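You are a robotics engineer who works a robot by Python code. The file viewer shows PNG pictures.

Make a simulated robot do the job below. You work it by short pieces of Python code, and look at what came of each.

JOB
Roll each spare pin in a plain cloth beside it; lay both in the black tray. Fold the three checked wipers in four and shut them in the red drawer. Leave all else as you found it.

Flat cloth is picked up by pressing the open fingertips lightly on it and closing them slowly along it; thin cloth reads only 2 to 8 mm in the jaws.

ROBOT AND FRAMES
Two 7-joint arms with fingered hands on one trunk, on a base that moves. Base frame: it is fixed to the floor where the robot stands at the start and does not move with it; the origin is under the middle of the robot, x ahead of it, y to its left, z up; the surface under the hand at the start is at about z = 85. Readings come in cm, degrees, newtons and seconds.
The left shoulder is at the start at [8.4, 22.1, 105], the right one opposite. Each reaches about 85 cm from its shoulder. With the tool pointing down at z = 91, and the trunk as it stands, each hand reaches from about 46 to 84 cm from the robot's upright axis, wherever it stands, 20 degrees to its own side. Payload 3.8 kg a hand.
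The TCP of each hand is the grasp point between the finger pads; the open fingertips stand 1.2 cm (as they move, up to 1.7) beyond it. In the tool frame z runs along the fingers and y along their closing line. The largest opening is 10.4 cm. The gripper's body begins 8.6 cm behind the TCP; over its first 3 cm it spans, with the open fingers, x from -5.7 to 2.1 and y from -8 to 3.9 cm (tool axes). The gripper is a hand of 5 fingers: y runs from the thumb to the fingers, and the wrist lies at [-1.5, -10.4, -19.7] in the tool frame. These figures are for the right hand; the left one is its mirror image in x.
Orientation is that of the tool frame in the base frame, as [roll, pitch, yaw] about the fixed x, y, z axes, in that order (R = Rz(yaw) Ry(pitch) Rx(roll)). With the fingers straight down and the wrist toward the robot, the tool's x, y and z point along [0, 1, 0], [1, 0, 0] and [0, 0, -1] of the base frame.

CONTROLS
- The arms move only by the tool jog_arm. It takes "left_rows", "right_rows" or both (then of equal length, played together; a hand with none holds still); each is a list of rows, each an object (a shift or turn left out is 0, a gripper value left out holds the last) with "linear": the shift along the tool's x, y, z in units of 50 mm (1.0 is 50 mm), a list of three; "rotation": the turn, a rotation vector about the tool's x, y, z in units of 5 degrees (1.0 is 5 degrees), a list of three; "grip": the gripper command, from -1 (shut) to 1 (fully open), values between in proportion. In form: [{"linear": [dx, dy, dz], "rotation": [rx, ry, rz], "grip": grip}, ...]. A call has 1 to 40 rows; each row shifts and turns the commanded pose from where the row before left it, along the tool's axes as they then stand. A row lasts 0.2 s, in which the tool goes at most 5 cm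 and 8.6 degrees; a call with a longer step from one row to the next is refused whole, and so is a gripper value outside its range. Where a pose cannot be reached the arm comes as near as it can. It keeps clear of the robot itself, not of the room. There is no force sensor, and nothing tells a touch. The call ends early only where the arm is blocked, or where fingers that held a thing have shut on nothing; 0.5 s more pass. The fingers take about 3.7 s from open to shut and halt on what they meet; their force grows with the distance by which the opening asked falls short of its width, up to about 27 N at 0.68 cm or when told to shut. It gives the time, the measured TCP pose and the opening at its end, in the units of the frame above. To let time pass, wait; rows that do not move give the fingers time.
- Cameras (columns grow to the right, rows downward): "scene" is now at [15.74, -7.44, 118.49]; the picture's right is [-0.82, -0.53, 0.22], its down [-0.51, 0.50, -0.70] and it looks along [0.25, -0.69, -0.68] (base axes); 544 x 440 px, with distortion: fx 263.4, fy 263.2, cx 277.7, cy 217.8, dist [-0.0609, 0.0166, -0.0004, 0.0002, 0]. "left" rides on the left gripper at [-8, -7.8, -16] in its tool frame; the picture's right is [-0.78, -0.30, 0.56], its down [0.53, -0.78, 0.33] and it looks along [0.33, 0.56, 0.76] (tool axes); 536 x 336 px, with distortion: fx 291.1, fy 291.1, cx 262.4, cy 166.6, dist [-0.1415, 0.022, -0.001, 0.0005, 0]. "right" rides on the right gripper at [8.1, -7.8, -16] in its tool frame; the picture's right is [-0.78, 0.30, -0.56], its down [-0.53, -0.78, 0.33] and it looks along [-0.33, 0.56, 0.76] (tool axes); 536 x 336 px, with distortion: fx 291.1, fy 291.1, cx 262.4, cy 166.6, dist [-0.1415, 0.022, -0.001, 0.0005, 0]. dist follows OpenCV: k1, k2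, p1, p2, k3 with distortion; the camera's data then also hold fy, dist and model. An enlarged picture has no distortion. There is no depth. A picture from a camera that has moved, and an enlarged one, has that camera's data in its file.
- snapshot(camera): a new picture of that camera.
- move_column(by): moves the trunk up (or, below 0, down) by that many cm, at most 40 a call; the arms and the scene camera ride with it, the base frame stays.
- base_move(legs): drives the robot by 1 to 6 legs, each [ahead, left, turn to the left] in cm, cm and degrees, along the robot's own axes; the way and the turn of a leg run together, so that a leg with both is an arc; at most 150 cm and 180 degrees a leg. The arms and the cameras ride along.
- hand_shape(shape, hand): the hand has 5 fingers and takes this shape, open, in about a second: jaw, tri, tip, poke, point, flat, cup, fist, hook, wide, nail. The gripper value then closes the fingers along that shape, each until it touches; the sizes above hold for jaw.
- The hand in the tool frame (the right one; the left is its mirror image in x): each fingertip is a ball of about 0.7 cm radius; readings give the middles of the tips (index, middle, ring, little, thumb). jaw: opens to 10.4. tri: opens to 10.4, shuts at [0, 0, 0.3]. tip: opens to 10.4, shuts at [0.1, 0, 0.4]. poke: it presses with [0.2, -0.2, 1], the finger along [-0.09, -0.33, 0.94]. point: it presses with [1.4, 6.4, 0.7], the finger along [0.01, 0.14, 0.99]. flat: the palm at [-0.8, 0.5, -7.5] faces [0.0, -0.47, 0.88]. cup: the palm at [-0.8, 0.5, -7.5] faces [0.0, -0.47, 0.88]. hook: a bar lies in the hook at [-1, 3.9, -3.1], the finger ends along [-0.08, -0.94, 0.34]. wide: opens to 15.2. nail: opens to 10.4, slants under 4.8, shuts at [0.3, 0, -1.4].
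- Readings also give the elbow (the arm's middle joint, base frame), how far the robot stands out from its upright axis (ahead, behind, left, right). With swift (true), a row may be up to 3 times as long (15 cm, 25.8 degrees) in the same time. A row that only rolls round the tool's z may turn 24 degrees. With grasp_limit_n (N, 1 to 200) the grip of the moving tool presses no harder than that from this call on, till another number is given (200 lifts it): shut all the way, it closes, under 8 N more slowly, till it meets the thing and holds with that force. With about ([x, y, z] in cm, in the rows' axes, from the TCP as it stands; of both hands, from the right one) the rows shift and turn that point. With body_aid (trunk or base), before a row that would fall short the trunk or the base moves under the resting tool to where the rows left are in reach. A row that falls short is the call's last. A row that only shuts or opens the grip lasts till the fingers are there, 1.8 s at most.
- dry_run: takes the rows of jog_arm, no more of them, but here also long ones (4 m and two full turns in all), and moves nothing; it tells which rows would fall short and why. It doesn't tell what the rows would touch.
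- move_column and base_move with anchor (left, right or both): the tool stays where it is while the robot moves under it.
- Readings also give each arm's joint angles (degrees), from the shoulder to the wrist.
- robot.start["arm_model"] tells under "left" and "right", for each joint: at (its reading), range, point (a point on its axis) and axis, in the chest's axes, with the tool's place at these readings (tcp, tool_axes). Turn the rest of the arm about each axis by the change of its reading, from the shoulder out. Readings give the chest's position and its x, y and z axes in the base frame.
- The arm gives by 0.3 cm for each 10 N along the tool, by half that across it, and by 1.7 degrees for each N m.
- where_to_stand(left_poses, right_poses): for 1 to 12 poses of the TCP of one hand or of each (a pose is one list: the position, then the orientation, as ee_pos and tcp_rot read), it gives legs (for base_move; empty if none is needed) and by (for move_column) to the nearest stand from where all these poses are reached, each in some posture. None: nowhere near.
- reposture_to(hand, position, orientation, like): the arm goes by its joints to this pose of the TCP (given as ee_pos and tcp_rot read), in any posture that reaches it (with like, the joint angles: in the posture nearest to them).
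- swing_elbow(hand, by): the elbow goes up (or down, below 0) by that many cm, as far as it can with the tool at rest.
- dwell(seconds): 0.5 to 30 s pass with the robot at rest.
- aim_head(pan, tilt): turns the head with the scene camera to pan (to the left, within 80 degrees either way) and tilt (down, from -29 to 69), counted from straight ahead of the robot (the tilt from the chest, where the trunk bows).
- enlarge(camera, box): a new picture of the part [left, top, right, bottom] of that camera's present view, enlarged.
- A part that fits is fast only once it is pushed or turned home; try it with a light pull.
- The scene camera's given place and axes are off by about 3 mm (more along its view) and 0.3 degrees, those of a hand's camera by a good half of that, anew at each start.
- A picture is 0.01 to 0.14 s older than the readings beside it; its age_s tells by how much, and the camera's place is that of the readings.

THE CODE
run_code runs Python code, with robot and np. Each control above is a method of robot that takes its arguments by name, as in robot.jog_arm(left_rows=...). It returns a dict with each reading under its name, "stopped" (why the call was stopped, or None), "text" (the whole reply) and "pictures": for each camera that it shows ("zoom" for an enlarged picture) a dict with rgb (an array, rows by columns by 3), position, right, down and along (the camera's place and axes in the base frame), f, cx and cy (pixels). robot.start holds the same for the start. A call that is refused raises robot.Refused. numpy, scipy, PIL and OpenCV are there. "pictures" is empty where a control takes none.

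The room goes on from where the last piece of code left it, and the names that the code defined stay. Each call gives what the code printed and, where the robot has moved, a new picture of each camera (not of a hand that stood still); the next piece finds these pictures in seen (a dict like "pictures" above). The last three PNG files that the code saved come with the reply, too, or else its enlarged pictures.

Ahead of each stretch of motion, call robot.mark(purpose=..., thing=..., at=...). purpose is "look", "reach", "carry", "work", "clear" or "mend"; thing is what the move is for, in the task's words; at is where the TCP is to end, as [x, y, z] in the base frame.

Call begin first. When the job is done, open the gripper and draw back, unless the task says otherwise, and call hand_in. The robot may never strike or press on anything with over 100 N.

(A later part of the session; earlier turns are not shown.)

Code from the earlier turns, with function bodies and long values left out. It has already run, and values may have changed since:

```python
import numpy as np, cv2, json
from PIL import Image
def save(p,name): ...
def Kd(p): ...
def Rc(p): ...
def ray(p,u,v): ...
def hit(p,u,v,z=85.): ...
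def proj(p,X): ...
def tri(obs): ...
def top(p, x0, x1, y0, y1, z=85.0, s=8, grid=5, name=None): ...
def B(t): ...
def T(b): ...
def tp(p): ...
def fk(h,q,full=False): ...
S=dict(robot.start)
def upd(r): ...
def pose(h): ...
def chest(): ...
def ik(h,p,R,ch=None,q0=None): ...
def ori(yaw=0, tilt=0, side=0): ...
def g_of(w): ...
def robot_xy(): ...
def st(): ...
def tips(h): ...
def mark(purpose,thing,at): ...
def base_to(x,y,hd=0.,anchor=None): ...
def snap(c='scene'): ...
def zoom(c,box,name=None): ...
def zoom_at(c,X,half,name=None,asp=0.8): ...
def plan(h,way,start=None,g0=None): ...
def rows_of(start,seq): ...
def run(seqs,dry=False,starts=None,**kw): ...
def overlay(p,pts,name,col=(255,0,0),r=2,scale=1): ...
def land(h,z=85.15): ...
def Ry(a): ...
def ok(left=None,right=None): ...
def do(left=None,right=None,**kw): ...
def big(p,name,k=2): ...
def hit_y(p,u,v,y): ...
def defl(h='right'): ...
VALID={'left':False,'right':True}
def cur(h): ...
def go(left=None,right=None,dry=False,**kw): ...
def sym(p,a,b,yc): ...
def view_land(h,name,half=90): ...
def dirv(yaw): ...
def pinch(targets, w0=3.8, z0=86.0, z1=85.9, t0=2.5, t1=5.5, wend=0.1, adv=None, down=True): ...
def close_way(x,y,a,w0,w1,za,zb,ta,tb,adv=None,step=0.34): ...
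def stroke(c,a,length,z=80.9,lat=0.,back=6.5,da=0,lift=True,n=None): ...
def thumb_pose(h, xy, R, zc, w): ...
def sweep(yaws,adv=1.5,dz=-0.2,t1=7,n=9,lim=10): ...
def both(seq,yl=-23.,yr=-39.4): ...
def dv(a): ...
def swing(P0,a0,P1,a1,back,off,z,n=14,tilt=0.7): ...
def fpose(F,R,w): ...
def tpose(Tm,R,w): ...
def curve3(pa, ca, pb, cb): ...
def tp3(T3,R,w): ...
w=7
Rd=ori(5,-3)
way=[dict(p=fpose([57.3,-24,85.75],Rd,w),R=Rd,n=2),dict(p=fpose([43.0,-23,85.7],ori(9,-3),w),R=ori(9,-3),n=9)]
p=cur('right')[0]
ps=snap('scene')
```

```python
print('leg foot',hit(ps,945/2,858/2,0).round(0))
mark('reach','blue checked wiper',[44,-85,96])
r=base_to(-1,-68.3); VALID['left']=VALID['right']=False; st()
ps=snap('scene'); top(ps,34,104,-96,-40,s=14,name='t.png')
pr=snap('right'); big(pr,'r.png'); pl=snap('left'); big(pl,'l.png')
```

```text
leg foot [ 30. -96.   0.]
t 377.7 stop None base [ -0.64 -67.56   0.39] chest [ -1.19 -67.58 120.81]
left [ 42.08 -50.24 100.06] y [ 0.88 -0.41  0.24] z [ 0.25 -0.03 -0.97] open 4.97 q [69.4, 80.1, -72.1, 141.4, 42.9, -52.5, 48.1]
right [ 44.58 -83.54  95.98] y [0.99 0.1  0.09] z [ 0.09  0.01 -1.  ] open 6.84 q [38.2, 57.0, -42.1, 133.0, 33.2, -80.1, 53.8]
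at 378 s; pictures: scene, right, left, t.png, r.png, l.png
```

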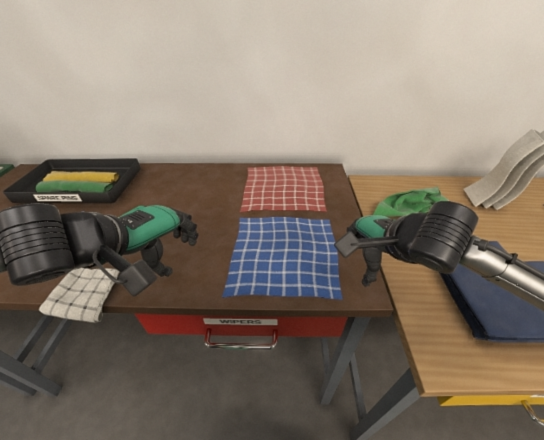

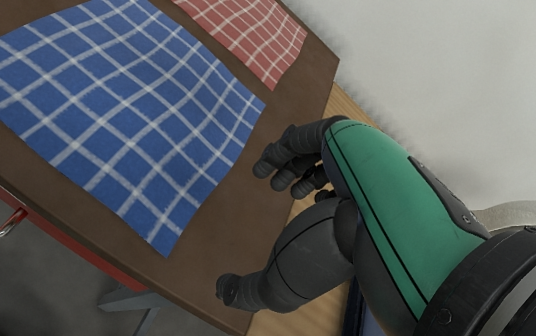

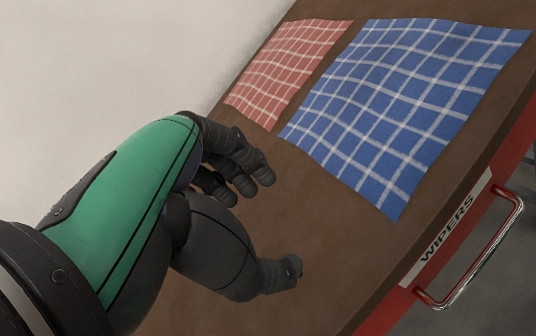

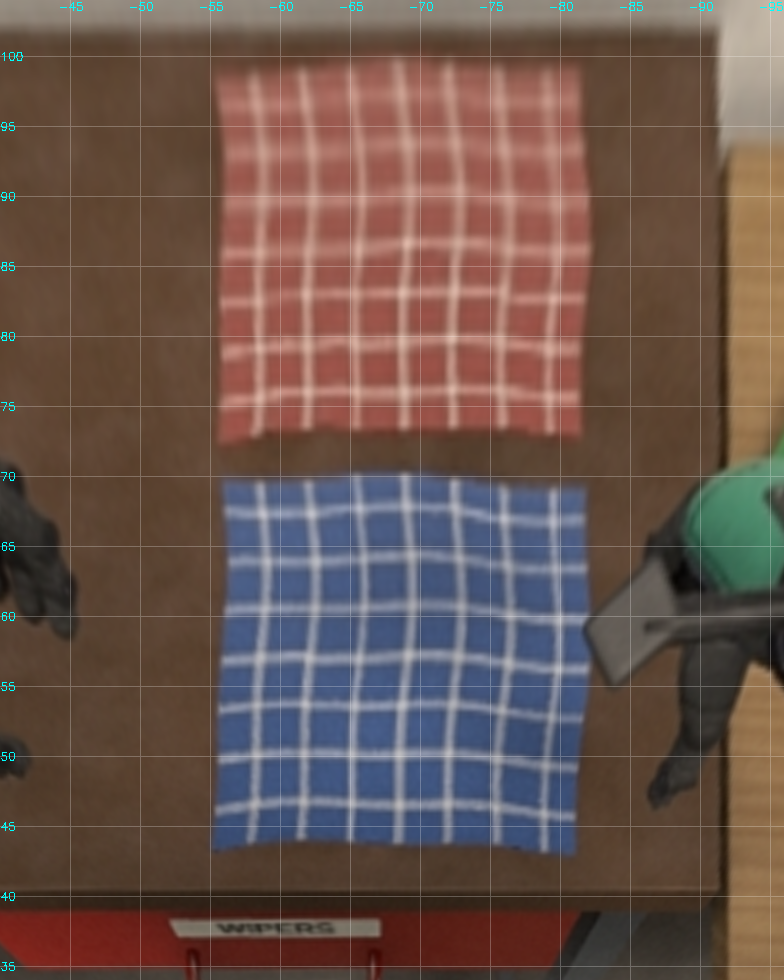

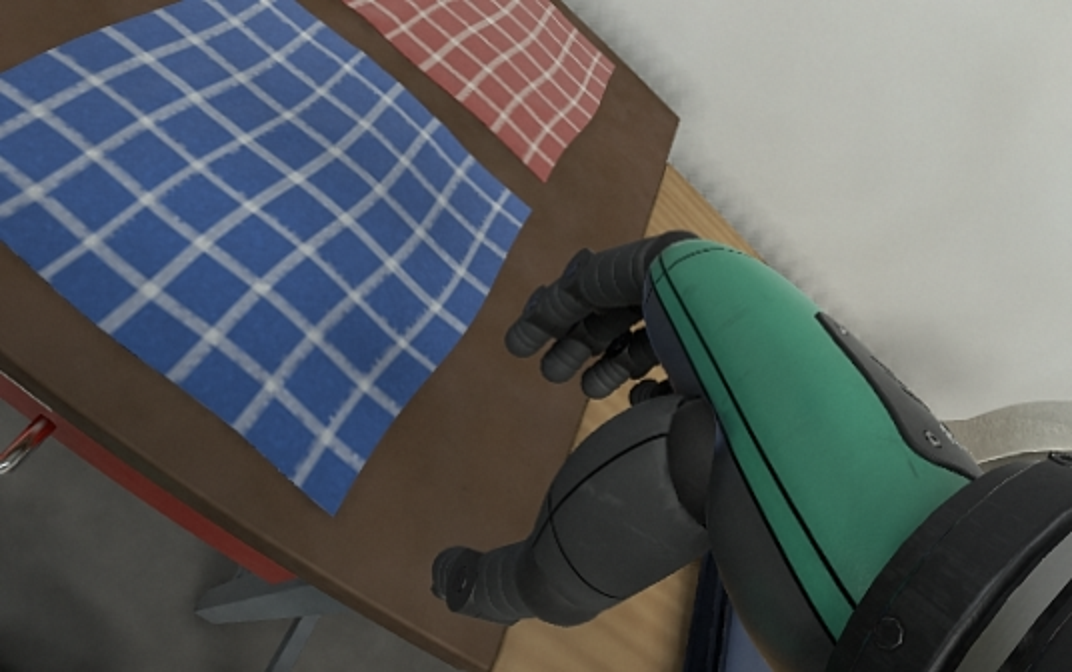

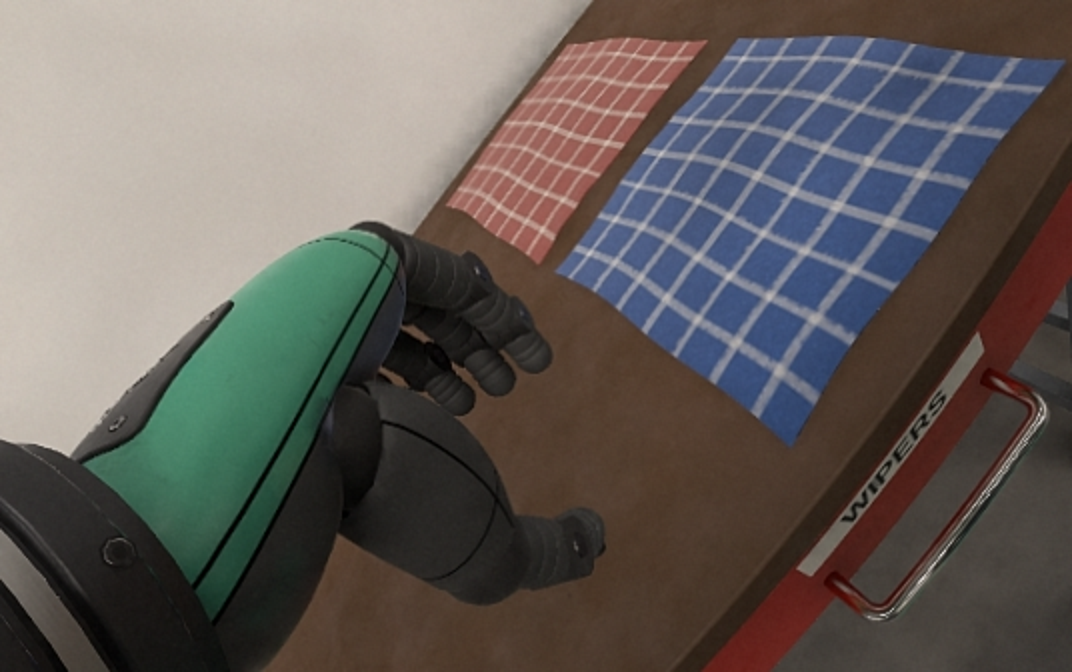

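```python
def H(p,u,v,z=85.1): return hit(p,u/2,v/2,z).round(1)
print('near L',H(pl,794,446),hit(ps,222.5,297,85.1).round(1))
print('near R',H(pr,334,516),H(pl,1064,60),hit(ps,341.5,299,85.1).round(1))
print('far L',H(pl,555,271),hit(ps,240.5,217,85.1).round(1))
print('far R',H(pr,532,210),H(pl,738,38),hit(ps,330.5,219,85.1).round(1))
print('edge R',H(pr,0,352,85),H(pr,250,520,85),H(pr,487,668,85))
print('edge L',H(pl,668,668,85),H(pl,880,390,85),H(pl,1070,130,85))
print('handle root R',tri([(pl,990/2,378/2),(pr,45/2,424/2),(ps,274.5,329)]))
print('handle root L',tri([(pl,835/2,580/2),(ps,208,330)]))
print('bar L',tri([(pl,880/2,615/2),(ps,208,344)]),'bar R',tri([(pl,1040/2,408/2),(ps,274,345)]))
print('drawer corner R',tri([(pr,277/2,584/2),(ps,343,336)]))
for z in (72,75,78): print('table corner',z,hit(ps,420,391,z).round(1),hit(ps,350,176,z).round(1))
```

```text
near L [ 42.9 -55.9  85.1] [ 43.2 -55.3  85.1]
near R [ 42.8 -81.8  85.1] [ 42.5 -81.9  85.1] [ 42.9 -80.9  85.1]
far L [ 69.4 -56.9  85.1] [ 69.7 -56.2  85.1]
far R [ 68.8 -82.8  85.1] [ 68.6 -82.7  85.1] [ 69.1 -82.2  85.1]
edge R [ 40.5 -66.9  85. ] [ 40.7 -78.8  85. ] [ 40.3 -91.9  85. ]
edge L [ 40.5 -43.4  85. ] [ 41.1 -60.5  85. ] [ 40.3 -77.3  85. ]
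handle root R (array([ 41.25, -67.02,  73.89]), [array([-3.9, -0.8]), array([-3.6, -1.5]), array([2.2, 1.6])])
handle root L (array([ 39.83, -51.49,  76.88]), [array([0.4, 1.4]), array([ 0.5, -0.6])])
bar L (array([ 37.36, -51.56,  74.94]), [array([0.1, 0.4]), array([ 0.1, -0.1])]) bar R (array([ 37.23, -66.43,  75.05]), [array([-0.4, -0.6]), array([-0.2,  0.4])])
drawer corner R (array([ 41.6 , -83.65,  70.38]), [array([-0.7, -0.7]), array([0.6, 0.1])])
table corner 72 [ 28.8 -97.5  72. ] [114.  -99.2  72. ]
table corner 75 [ 27.9 -96.1  75. ] [109.1 -97.7  75. ]
table corner 78 [ 27.1 -94.6  78. ] [104.2 -96.2  78. ]
at 378 s; pictures: none, as the robot has not moved
```

```python
SG={'left':-1,'right':1}
def orh(h,yaw,tilt,side=0): return ori(SG[h]*yaw,tilt,SG[h]*side)
def pre_edge(h,xf,y,yaw=12):
    R1=orh(h,yaw,26); R2=orh(h,yaw,38)
    return [dict(p=fpose([xf-1.5,y,97],R1,9.5),R=R1,w=9.5,n=6),dict(p=fpose([xf-0.2,y,87.6],R2,10.4),R=R2,w=10.4,n=5),dict(p=fpose([xf,y,86.3],R2,10.4),n=2)]
Y={'left':-58.9,'right':-78.8}; XF={'left':46.8,'right':46.4}
W={h:pre_edge(h,XF[h],Y[h]) for h in Y}
print(ok(W['left'],W['right']))
# check the rest of the sequence too
def drag_edge(h,xf,y,xe,yaw=12,zp=85.45):
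    R2=orh(h,yaw,38); R3=orh(h,yaw,48); R4=orh(h,yaw,50)
    return [dict(p=fpose([xf,y,zp],R2,10.4),R=R2,w=10.4,n=2),dict(p=fpose([xe,y,zp],R3,6),R=R3,w=6,n=9),dict(p=fpose([xe,y,87.2],R4,5.5),R=R4,w=5.5,n=2)]
print(ok(W['left']+drag_edge('left',46.8,Y['left'],41.3),W['right']+drag_edge('right',46.4,Y['right'],41.3)))
```

```text
DRY: left hand would fall short: row 3, 4, 5, 6 (row 3: joint 4 at its end (1 is at the shoulder); short by 1.6 cm and 3.0 degrees; another posture of the arm reaches the last pose; with body_aid the robot looks for a place from which the rows are in reach)
right hand would fall short: row 5, 6 (row 5: joint 4 at its end (1 is at the shoulder); short by 0.9 cm and 3.0 degrees; another posture of the arm reaches the last pose; with body_aid the robot looks for a place from which the rows are in reach)
left fingertips at the last pose, as now bent (base frame): [[29.6, -67.9, 84.6], [30.3, -66.4, 84.6], [30.9, -64.8, 85.0], [30.9, -63.2, 86.0], [25.2, -65.1, 80.7]]
right fingertips at the last pose
False
DRY: left hand would fall short: row 3, 4, 5, 6 (row 3: joint 4 at its end (1 is at the shoulder); short by 1.6 cm and 3.0 degrees; another posture of the arm reaches the last pose; with body_aid the robot looks for a place from which the rows are in reach)
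right hand would fall short: row 5, 6 (row 5: joint 4 at its end (1 is at the shoulder); short by 0.9 cm and 3.0 degrees; another posture of the arm reaches the last pose; with body_aid the robot looks for a place from which the rows are in reach)
left fingertips at the last pose, as now bent (base frame): [[26.0, -67.5, 87.0], [26.8, -66.0, 87.0], [27.2, -64.3, 87.3], [27.1, -62.7, 88.2], [22.4, -65.1, 82.1]]
right fingertips at the last pose
False
at 378 s; pictures: scene
```

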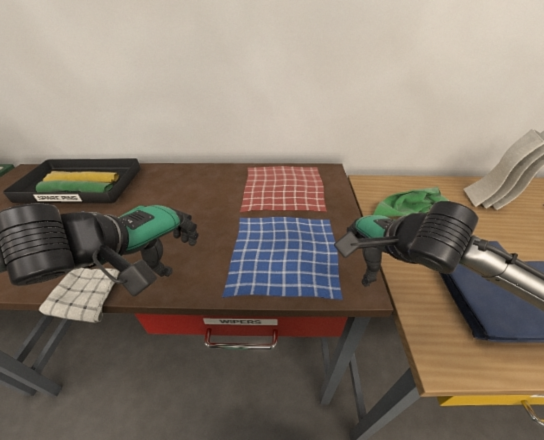

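```python
def pre_edge(h,xf,y,yaw=12):
    R1=orh(h,yaw,12); R2=orh(h,yaw,38)
    return [dict(p=fpose([xf-0.5,y,91.5],R1,9.5),R=R1,w=9.5,n=6),dict(p=fpose([xf-0.2,y,87.6],R2,10.4),R=R2,w=10.4,n=5),dict(p=fpose([xf,y,86.3],R2,10.4),n=2)]
W={h:pre_edge(h,XF[h],Y[h]) for h in Y}
print(ok(W['left'],W['right']))
print(ok(W['left']+drag_edge('left',46.8,Y['left'],41.3),W['right']+drag_edge('right',46.4,Y['right'],41.3)))
for h in Y:
    for w in W[h][:2]+drag_edge(h,46.6,Y[h],41.3)[1:2]: print(h,w['p'].round(1),ik(h,w['p'],w['R']))
```

```text
True
True
left [ 41.  -57.8  90.7] (array([ 56.,  58., -79., 136.,  14., -70.,  73.]), 0.0, array([ 17., -22., 110.]))
left [ 41.8 -57.9  84.2] (array([ 35.,  56., -84., 125., -45., -60.,  99.]), 0.0, array([ 12., -23., 104.]))
left [ 38.6 -58.3  82.9] (array([ 33.,  54., -93., 120., -66., -68., 112.]), 0.0, array([ 11., -24., 103.]))
right [ 40.6 -79.9  90.7] (array([ 27.,  59., -50., 139.,  13., -69.,  60.]), 0.01, array([  12., -113.,  106.]))
right [ 41.4 -79.8  84.2] (array([ 12.,  58., -61., 127., -49., -51.,  95.]), 0.0, array([   7., -113.,  103.]))
right [ 38.6 -79.4  82.9] (array([ 17.,  58., -77., 121., -71., -61., 113.]), 0.0, array([   8., -113.,  103.]))
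at 378 s; pictures: scene
```

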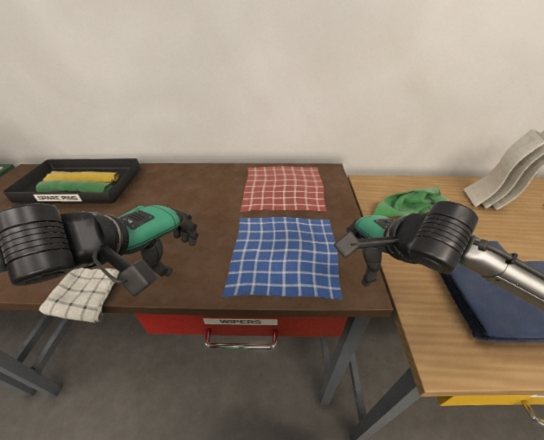

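```python
mark('reach','blue checked wiper',W['right'][-1]['p'])
do(W['left'],W['right'])
for h in Y: print(h,tips(h).round(2).tolist())
pr=snap('right'); big(pr,'r.png'); pl=snap('left'); big(pl,'l.png')
```

```text
left at [ 42.05 -58.05  83.  ] err [ 0.01 -0.16  0.06] rot err [-0.   -0.   -0.31] open 10.12 q [37.9, 54.9, -88.1, 122.1, -46.0, -60.0, 102.4]
right at [ 41.68 -79.88  82.96] err [ 0.04 -0.07  0.02] rot err [ 0.04 -0.2  -0.11] open 10.37 q [4.3, 54.2, -52.7, 123.9, -51.4, -46.5, 93.0]
left [[46.51, -59.65, 86.37], [47.08, -58.01, 86.32], [47.23, -56.41, 86.58], [46.26, -54.58, 88.01], [37.66, -57.1, 79.23]]
right [[46.37, -78.28, 86.4], [46.73, -80.06, 86.33], [46.9, -81.62, 86.63], [45.67, -83.3, 87.64], [37.28, -80.75, 79.19]]
at 381 s; pictures: scene, right, left, r.png, l.png
```

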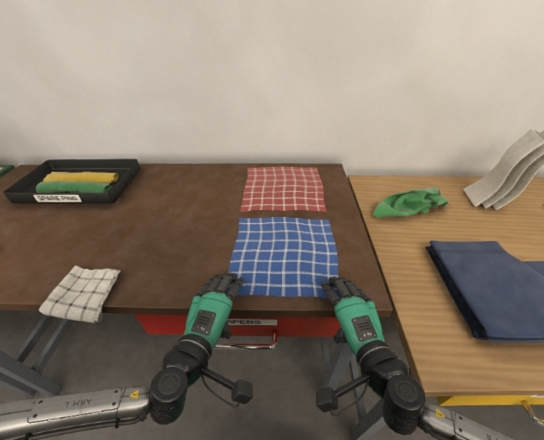

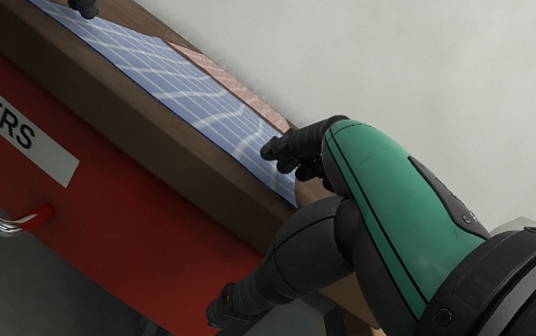

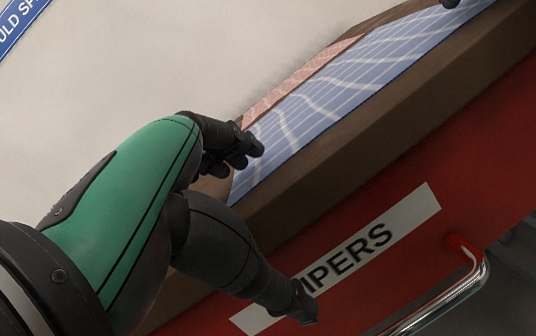

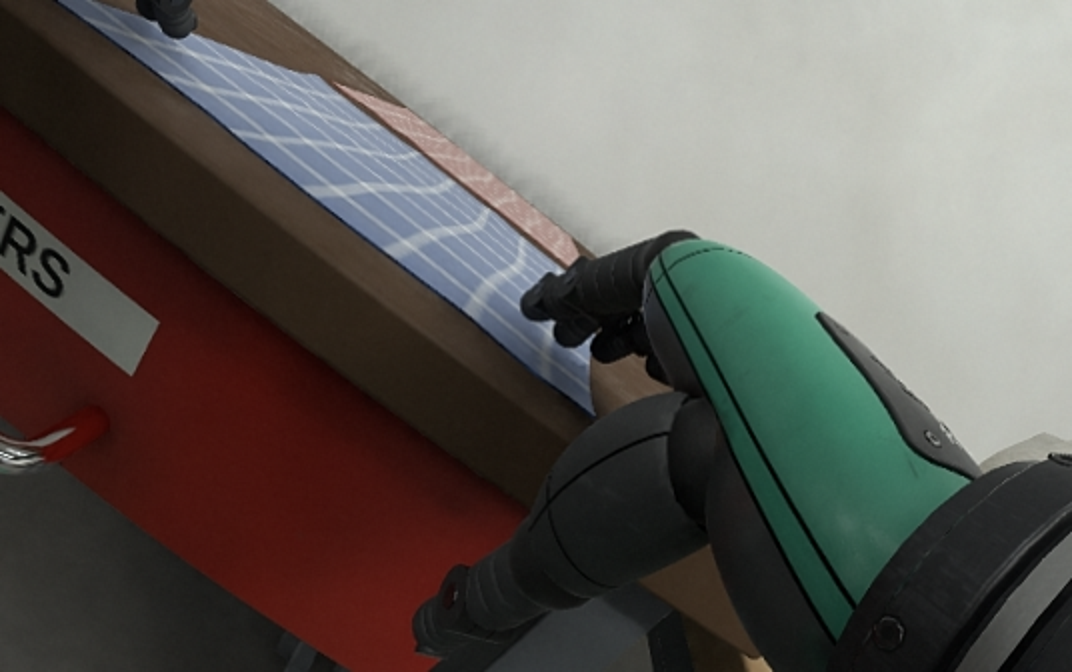

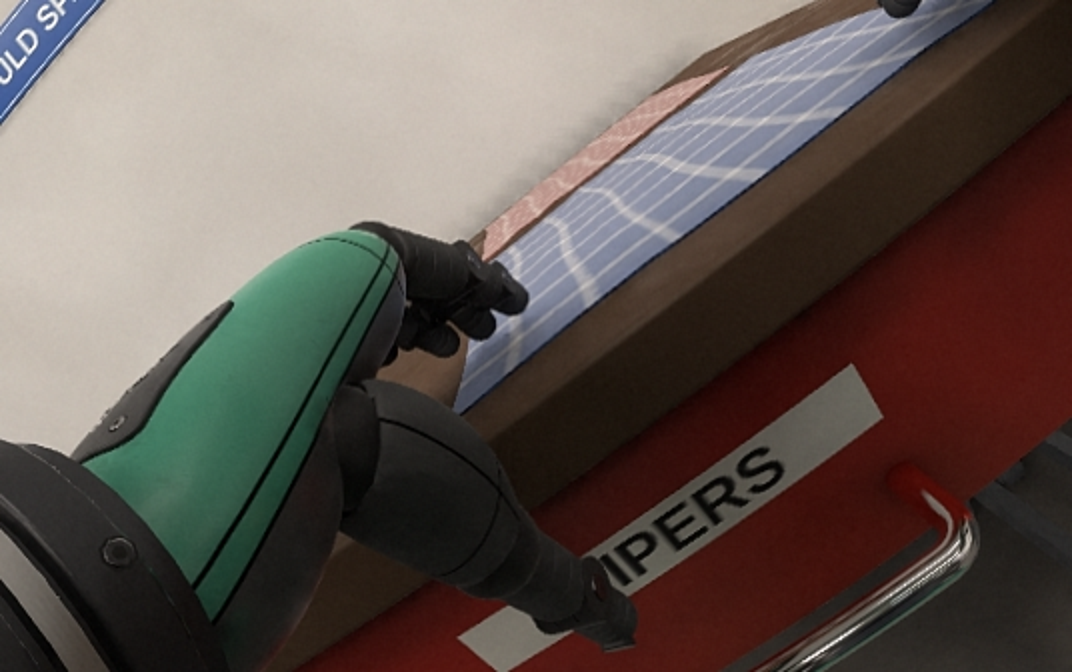

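```python
mark('work','blue checked wiper',[38.6,-79.4,82.9])
D={h:drag_edge(h,XF[h],Y[h],41.4,zp=85.3) for h in Y}
do(D['left'][:2],D['right'][:2])
for h in Y: print(h,tips(h).round(2).tolist())
pr=snap('right'); big(pr,'r.png'); pl=snap('left'); big(pl,'l.png')
ps=snap('scene'); top(ps,34,76,-88,-48,s=20,name='t.png');
```

```text
left at [ 38.67 -58.38  82.94] err [-0.05 -0.05  0.16] rot err [-0.   -0.   -0.11] open 6.34 q [32.7, 53.9, -92.7, 120.2, -65.8, -67.7, 111.7]
right at [ 38.67 -79.38  82.82] err [-0.05 -0.01  0.04] rot err [ 0.12 -0.08  0.09] open 7.24 q [-2.8, 52.8, -54.4, 121.1, -77.0, -50.1, 109.2]
left [[41.43, -59.61, 85.64], [41.92, -57.97, 85.74], [41.64, -56.24, 85.68], [41.19, -54.59, 86.59], [36.39, -57.95, 79.99]]
right [[42.39, -78.0, 86.61], [41.83, -79.88, 85.62], [41.93, -81.39, 85.99], [41.48, -83.17, 86.95], [36.4, -79.82, 79.85]]
at 384 s; pictures: scene, right, left, r.png, l.png, t.png
```

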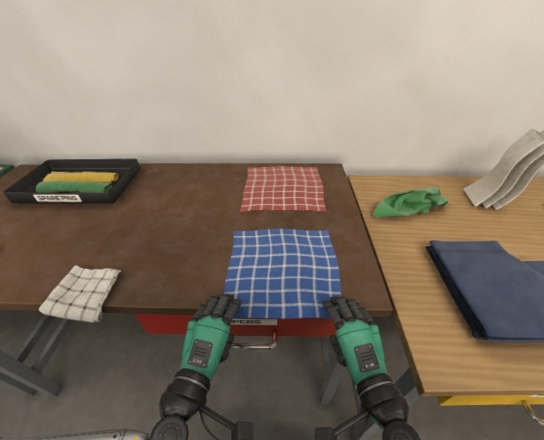

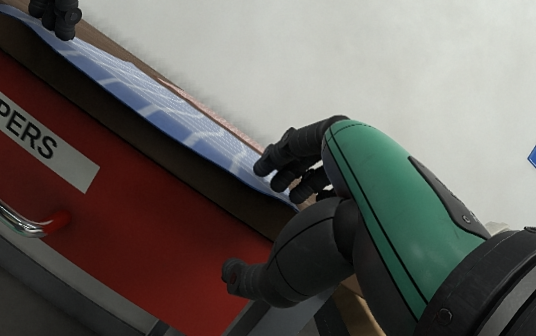

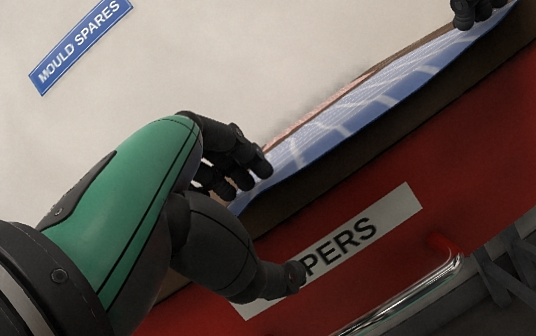

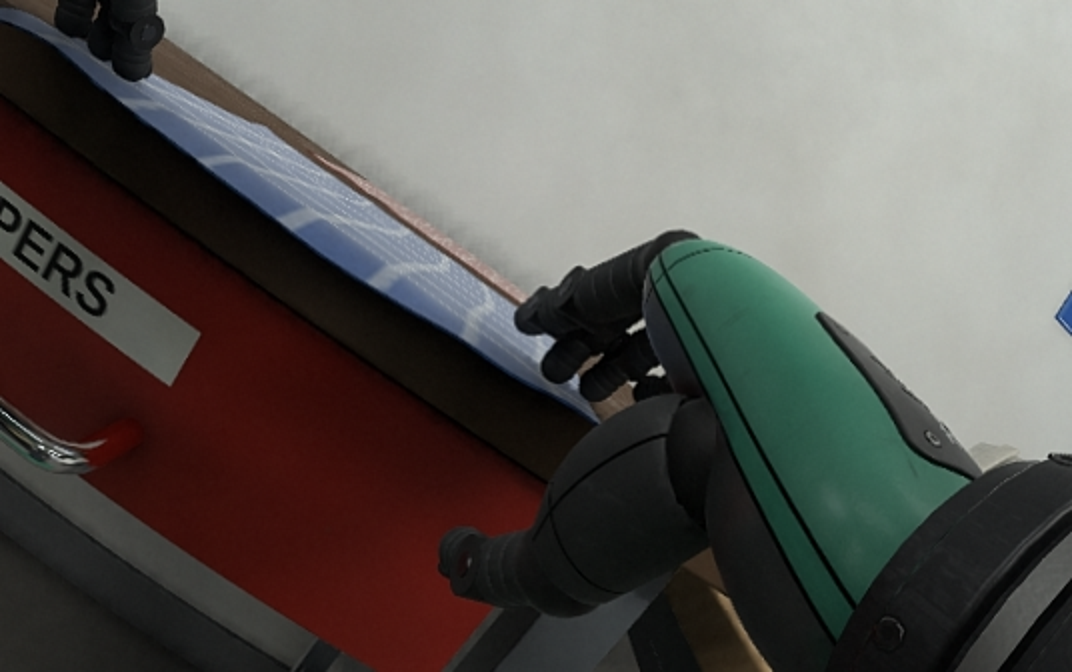

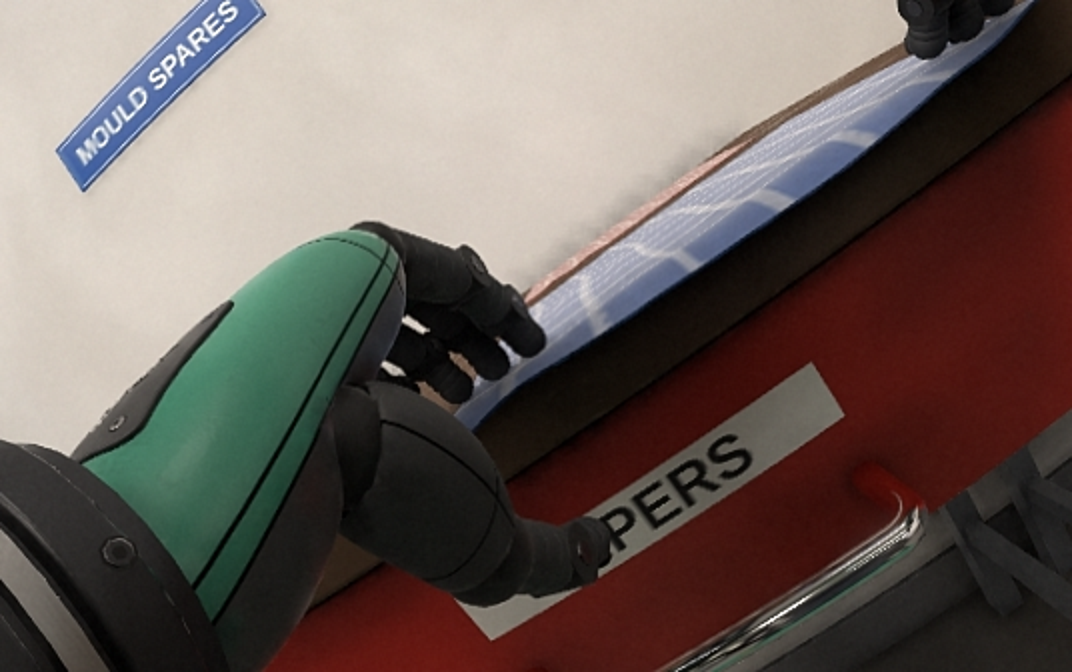

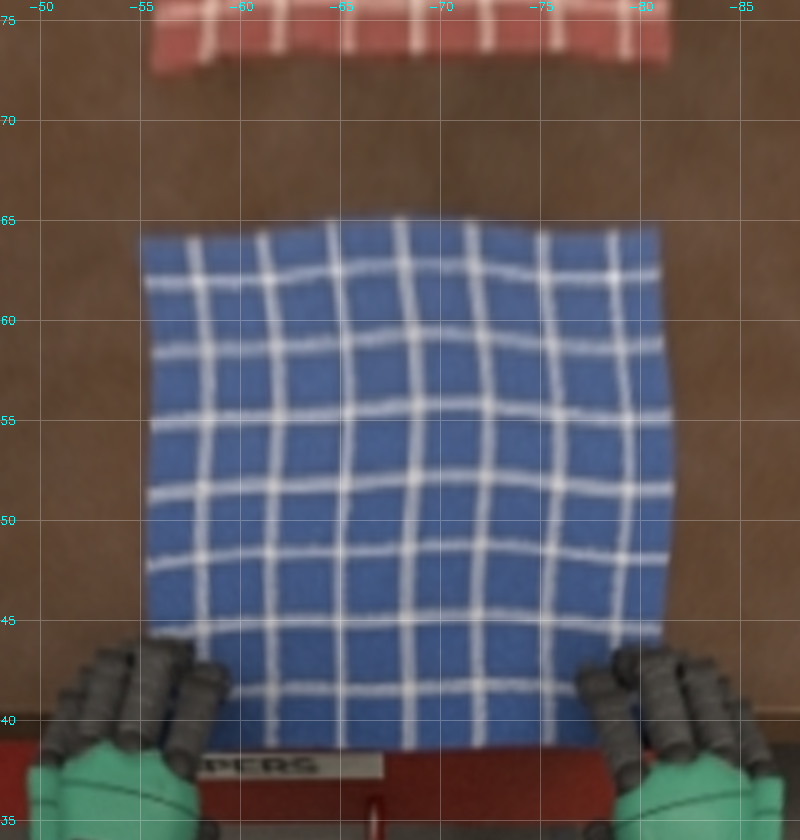

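```python
for a,b in(((372,283),(860,148)),((285,228),(782,207)),((205,165),(690,270))): print(tri([(pr,a[0]/2,a[1]/2),(pl,b[0]/2,b[1]/2)]))
def onx(p,u,v,x):
    o=np.array(p['position']); d=ray(p,u,v); d=np.array(d if np.ndim(d)==1 else d[1]); return (o+d*(x-o[0])/d[0]).round(2)
for x in (38.2,38.6): print('hem R',onx(pr,520/2,375/2,x),onx(pr,580/2,408/2,x),'hem L',onx(pl,545/2,372/2,x),onx(pl,480/2,424/2,x))
print('label',tri([(pr,199/2,333/2),(pl,812/2,363/2)]),tri([(pr,171/2,386/2),(pl,845/2,414/2)]))
print('root',tri([(pr,125/2,437/2),(pl,875/2,482/2)]))
print('bottom edge',onx(pr,200/2,238/2,40.2),onx(pr,540/2,480/2,40.2),onx(pl,510/2,478/2,40.2),onx(pl,900/2,205/2,40.2))
```

```text
(array([ 39.32, -72.55,  84.44]), [array([ 1.3, -1.8]), array([1.3, 1.7])])
(array([ 39.22, -69.24,  84.33]), [array([ 1.9, -2.6]), array([2. , 2.5])])
(array([ 39.62, -65.69,  84.37]), [array([ 1.6, -2.3]), array([1.7, 2.2])])
hem R [ 38.2  -78.09  84.83] [ 38.2  -80.29  85.07] hem L [ 38.2  -59.97  84.83] [ 38.2  -57.26  84.67]
hem R [ 38.6  -78.15  84.76] [ 38.6  -80.41  85.01] hem L [ 38.6  -59.91  84.77] [ 38.6  -57.14  84.59]
label (array([ 41.62, -67.87,  78.5 ]), [array([ 0.4, -0.6]), array([0.4, 0.6])]) (array([ 41.76, -67.94,  75.92]), [array([ 0.2, -0.2]), array([0.2, 0.3])])
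root (array([ 41.39, -67.46,  72.99]), [array([-0.6,  0.7]), array([-0.5, -0.7])])
bottom edge [ 40.2  -66.62  81.9 ] [ 40.2  -81.34  81.75] [ 40.2  -56.31  82.02] [ 40.2  -73.15  81.97]
at 384 s; pictures: none, as the robot has not moved
```

```python
def scoop(h,y,xface,yaw=12):
    R4=orh(h,yaw,50); xt=xface-0.8
    return [dict(p=tpose([xt,y,81.8],R4,5.5),R=R4,w=5.5,n=3),dict(n=1),dict(p=tpose([xt,y,84.8],R4,3.4),w=3.4,n=5),dict(p=tpose([xt+0.9,y,85.8],R4,2.4),w=2.4,n=3)]
mark('reach','blue checked wiper',[41.5,-78.8,87.4])
W={}
for h in Y:
    R3=orh(h,12,48); R4=orh(h,12,50)
    W[h]=[dict(p=fpose([40.7,Y[h],85.3],R3,6),n=2),dict(p=fpose([40.9,Y[h],87.2],R4,5.5),R=R4,w=5.5,n=3)]+scoop(h,Y[h],40.2)
do(W['left'],W['right'])
for h in Y: print(h,tips(h).round(2).tolist())
zoom_at('right',pose('right')[0],100,'rz.png'); zoom_at('left',pose('left')[0],100,'lz.png')
ps=snap('scene'); top(ps,34,76,-88,-48,s=20,name='t.png');
```

```text
left at [ 41.05 -59.18  87.44] err [-0.27 -0.06 -0.03] rot err [-0.11  0.43 -0.01] open 2.88 q [36.4, 54.6, -89.8, 125.0, -60.1, -66.6, 106.7]
right at [ 41.24 -78.6   87.53] err [-0.08 -0.01  0.06] rot err [-0.14  0.17 -0.01] open 2.7 q [1.0, 53.3, -52.1, 126.4, -68.6, -49.3, 101.3]
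left [[42.33, -60.12, 88.58], [43.09, -58.46, 88.91], [42.72, -56.8, 88.73], [42.22, -55.02, 89.64], [39.67, -58.92, 85.36]]
right [[42.54, -77.67, 88.72], [43.07, -79.31, 88.92], [42.87, -81.01, 88.85], [42.39, -82.69, 89.8], [40.25, -78.83, 86.02]]
at 388 s; pictures: scene, right, left, rz.png, lz.png, t.png
```

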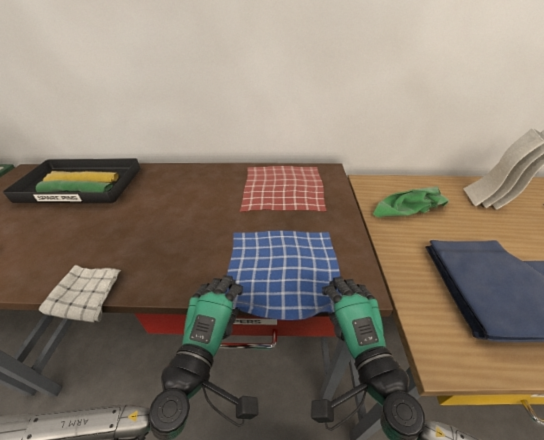

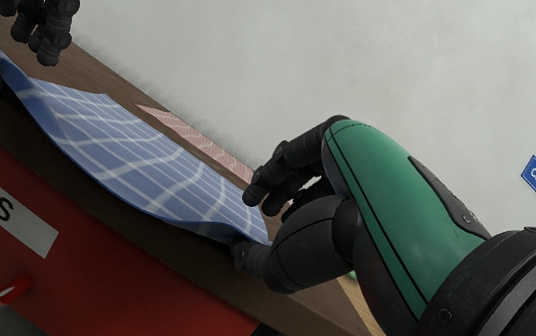

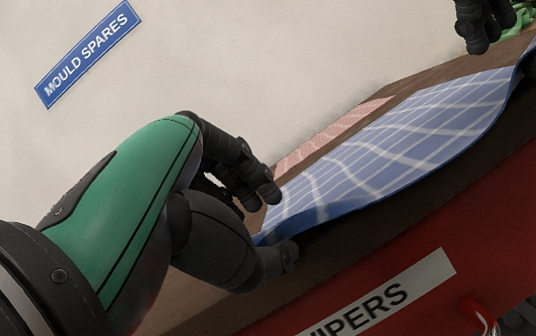

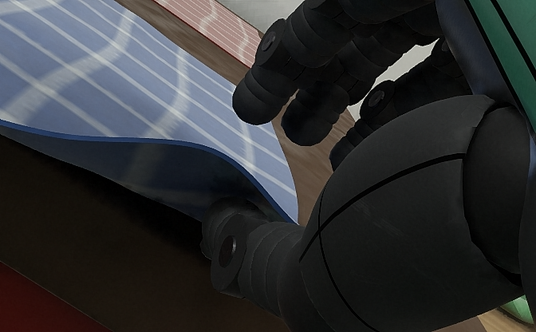

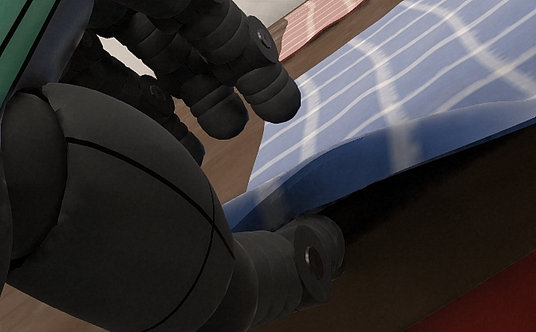

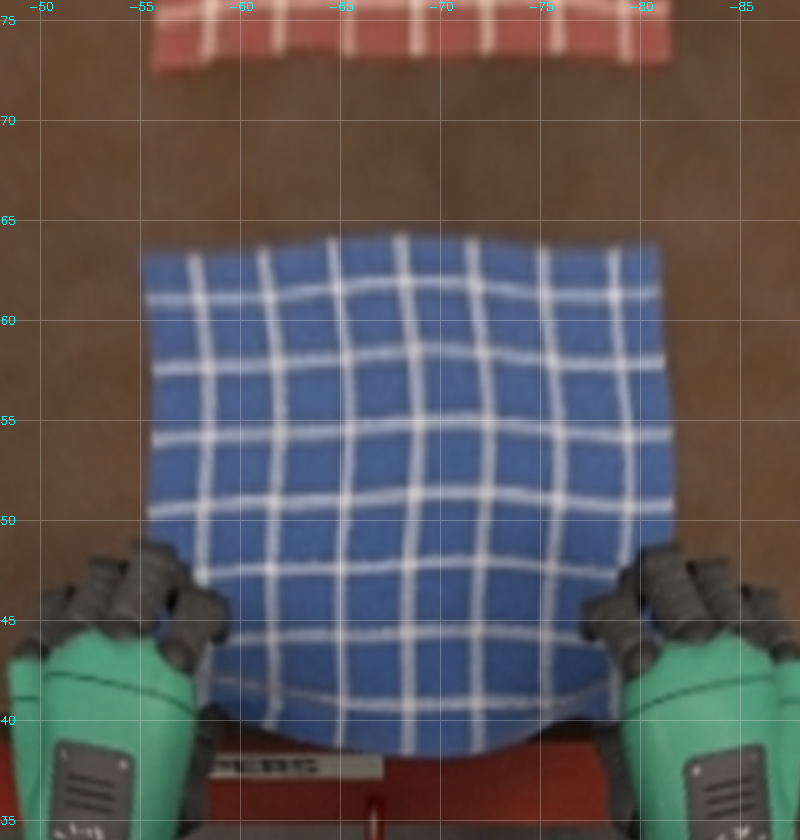

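```python
W={}
for h in Y:
    R4=orh(h,12,50)
    W[h]=[dict(p=tpose([40.3,Y[h],86.4],R4,2.0),w=2.0,n=2),dict(p=tpose([40.6,Y[h],86.3],R4,0),w=0,n=6),dict(n=2)]
do(W['left'],W['right'],grasp_limit_n=10)
for h in Y: print(h,S[h+'_fingertips'])
zoom_at('right',pose('right')[0],100,'rz.png'); zoom_at('left',pose('left')[0],100,'lz.png');
```

```text
left at [ 40.83 -59.07  87.07] err [-0.03 -0.12  0.02] rot err [-0.08  0.12 -0.01] open 0.0 q [35.6, 54.7, -89.9, 124.6, -61.6, -66.8, 107.4]
right at [ 40.81 -78.78  87.01] err [-0.05 -0.04 -0.04] rot err [-0.24  0.15  0.09] open 0.0 q [0.1, 53.5, -52.3, 126.1, -70.2, -49.5, 102.6]
left [[-0.58, 0.29, 0.44], [1.08, 0.29, 0.35], [2.78, -0.04, 0.11], [4.22, 0.13, -1.25], [0.09, -0.93, 0.44]]
right [[0.58, 0.4, 0.48], [-1.11, 0.2, 0.65], [-2.82, 0.01, 0.04], [-4.31, 0.08, -1.12], [-0.03, -0.67, 0.45]]
at 391 s; pictures: scene, right, left, rz.png, lz.png
```

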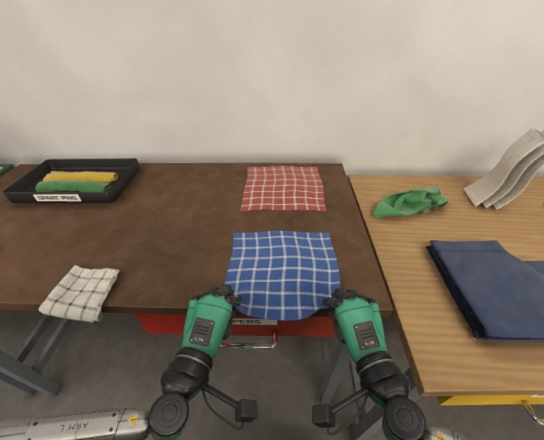

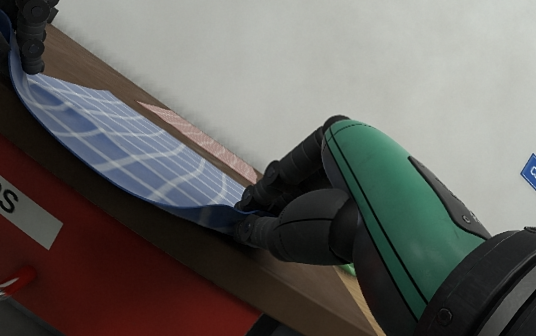

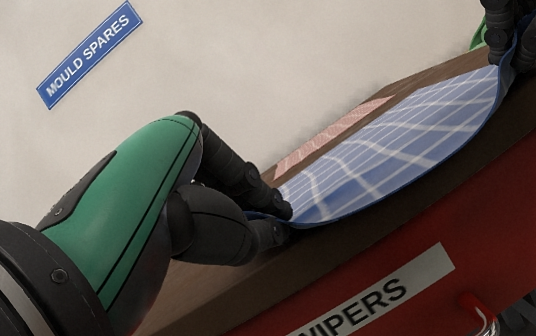

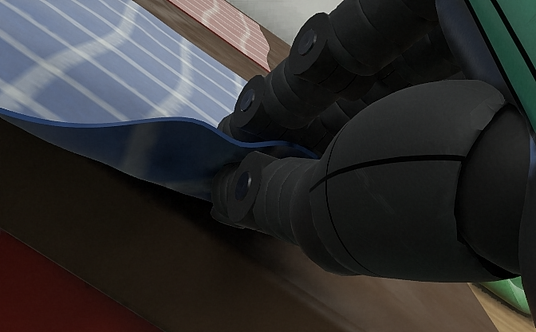

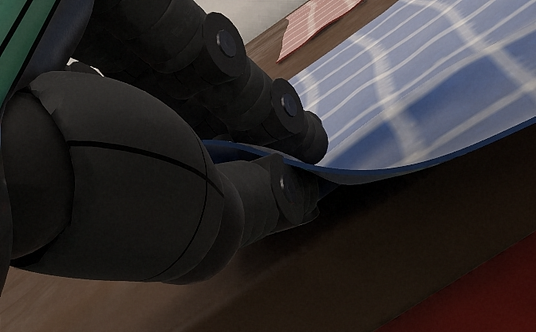

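```python
def campos(h,p,R): return np.array(p)+R@np.array([SG[h]*8.1,-7.8,-16])
def fold1(Y,xe,x0=40.8):
    seq=[(0.1,90.5,42,13,0,3),(0.32,93.8,28,15,3,3),(0.58,94.8,12,18,6,3),(0.83,92.5,-5,20,9,3),(1.0,88.8,-20,20,10,4)]
    return {h:[dict(p=[x0+(xe[h]-x0)*s,Y[h]-SG[h]*0.3,z],R=orh(h,yw,t,sd),n=n) for s,z,t,yw,sd,n in seq] for h in Y}
W=fold1(Y,{'left':60.4,'right':60.5})
for a,b in zip(W['left'],W['right']): print((campos('left',a['p'],a['R'])-campos('right',b['p'],b['R'])).round(1))
mark('work','blue checked wiper',W['right'][-1]['p'])
do(W['left'],W['right']); st()
zoom_at('scene',[57,-68.5,86],80,'sz.png')
pr=snap('right'); big(pr,'r.png'); pl=snap('left'); big(pl,'l.png')
```

```text
[-0.  12.1  0. ]
[-0. 14.  0.]
[-0.1 15.2  0. ]
[-0.1 14.5  0. ]
[-0.1 11.7  0. ]
left at [ 60.37 -58.73  88.86] err [-0.03 -0.13  0.06] rot err [ 0.02  0.11 -0.18] open 0.0 q [79.9, 20.6, -80.1, 54.7, 80.4, -67.1, 16.4]
right at [ 60.51 -79.19  88.79] err [ 0.01 -0.09 -0.01] rot err [0.1  0.05 0.14] open 0.0 q [68.5, 21.9, -57.1, 57.7, 63.5, -76.0, 12.1]
t 395.2 stop None base [ -0.63 -67.55   0.39] chest [ -1.13 -67.73 120.84]
left [ 60.37 -58.73  88.86] y [ 0.88 -0.32 -0.34] z [-0.38 -0.05 -0.92] open 0.0 q [79.9, 20.6, -80.1, 54.7, 80.4, -67.1, 16.4]
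right [ 60.51 -79.19  88.79] y [ 0.88  0.32 -0.34] z [-0.38  0.05 -0.93] open 0.0 q [68.5, 21.9, -57.1, 57.7, 63.5, -76.0, 12.1]
at 396 s; pictures: scene, right, left, sz.png, r.png, l.png
```

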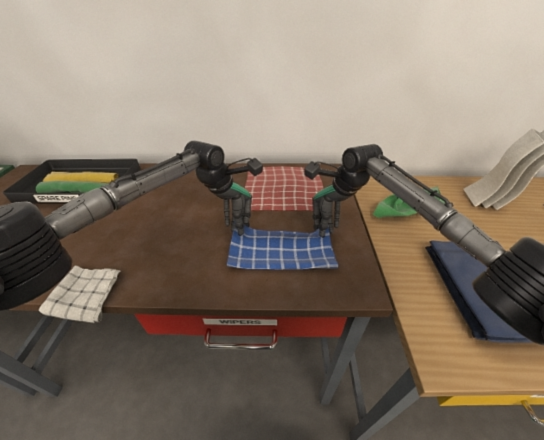

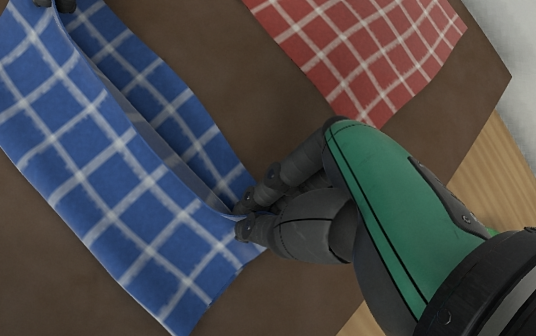

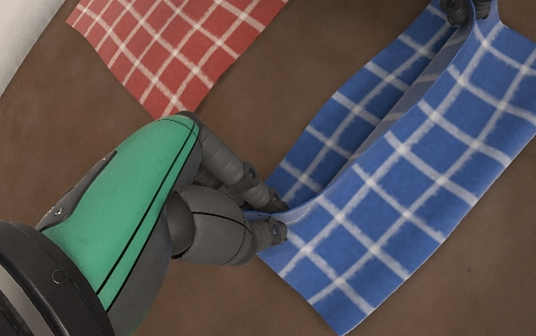

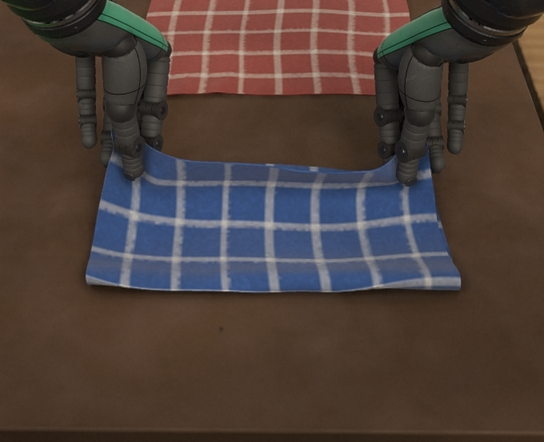

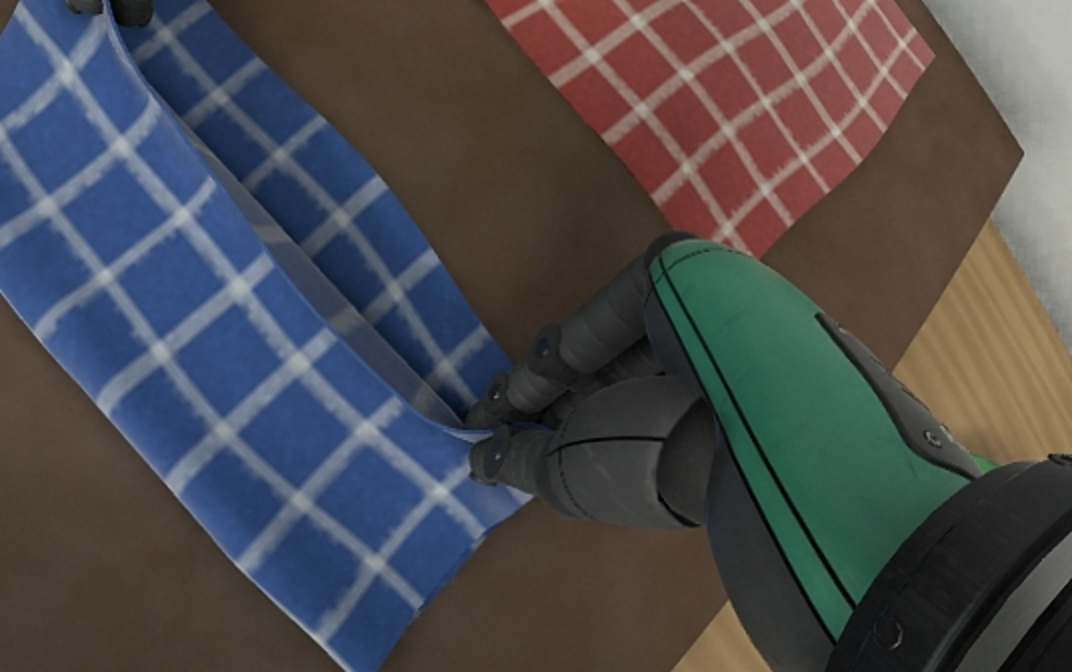

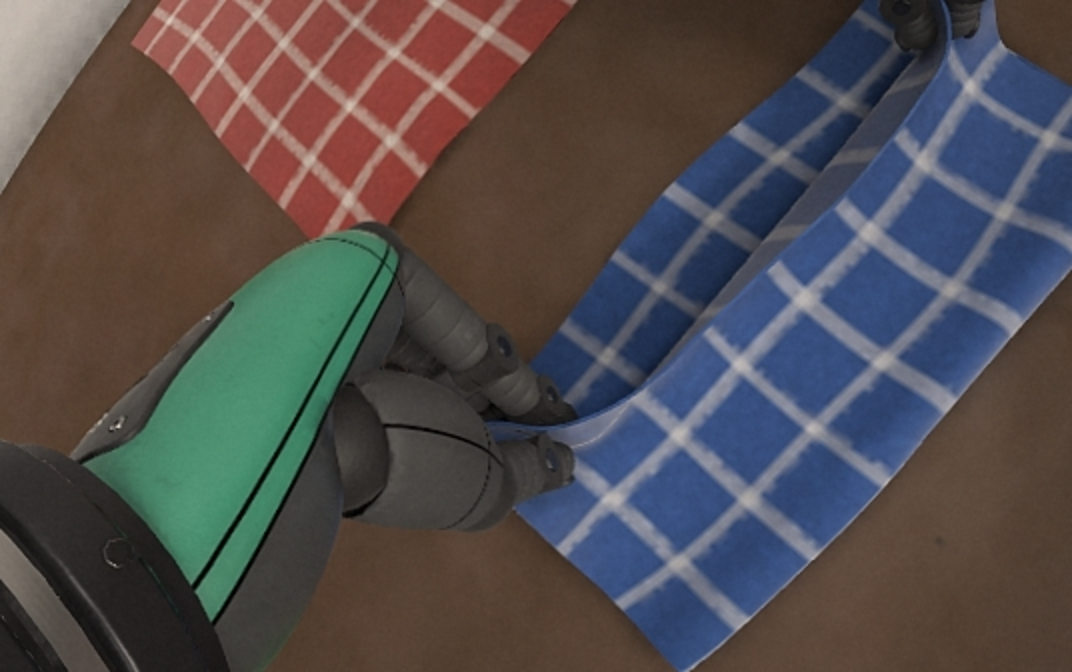

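```python
W={h:[dict(p=[60.9,Y[h]-SG[h]*0.45,87.9],R=orh(h,-2,-33,16),n=5)] for h in Y}
print((campos('left',W['left'][0]['p'],W['left'][0]['R'])-campos('right',W['right'][0]['p'],W['right'][0]['R'])).round(1))
for h in Y:
    R=W[h][0]['R']; print(h,(np.array(S[h+'_fingertips'])@R.T+W[h][0]['p']).round(1).tolist(), ik(h,W[h][0]['p'],R))
print(ok(W['left'],W['right']))
```

```text
[ 0.  14.3  0. ]
left [[61.0, -59.1, 87.5], [60.8, -57.5, 87.2], [60.3, -55.8, 87.2], [60.9, -54.0, 87.9], [60.0, -58.4, 88.1]] (array([ 80.,  13., -79.,  36.,  85., -74.,  32.]), 0.0, array([ 31., -42., 114.]))
right [[61.2, -78.4, 87.4], [60.5, -80.1, 87.2], [60.4, -81.9, 87.2], [60.8, -83.7, 87.8], [60.3, -79.0, 87.9]] (array([ 73.,  16., -61.,  41.,  70., -79.,  31.]), 0.0, array([ 30., -95., 111.]))
True
at 400 s; pictures: scene
```

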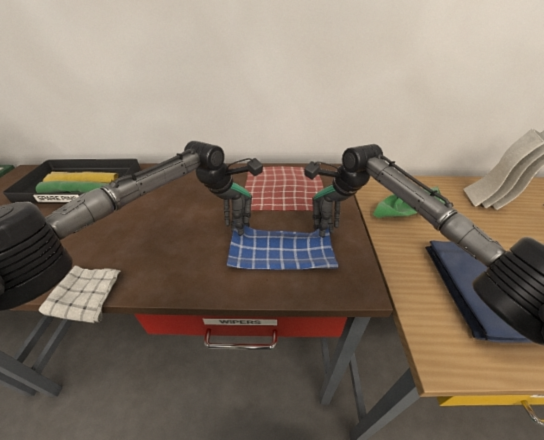

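```python
do(W['left'],W['right'])
zoom_at('scene',[57,-68.5,86],80,'sz.png')
pr=snap('right'); big(pr,'r.png'); pl=snap('left'); big(pl,'l.png')
```

```text
left at [ 60.89 -58.52  87.97] err [-0.01 -0.07  0.07] rot err [-0.12 -0.07  0.12] open 0.0 q [79.7, 12.6, -77.1, 36.6, 83.5, -73.9, 32.0]
right at [ 60.83 -79.29  87.85] err [-0.07 -0.04 -0.05] rot err [-0.05  0.07  0.38] open 0.0 q [71.3, 15.1, -54.3, 41.2, 63.9, -81.3, 29.4]
at 405 s; pictures: scene, right, left, sz.png, r.png, l.png
```

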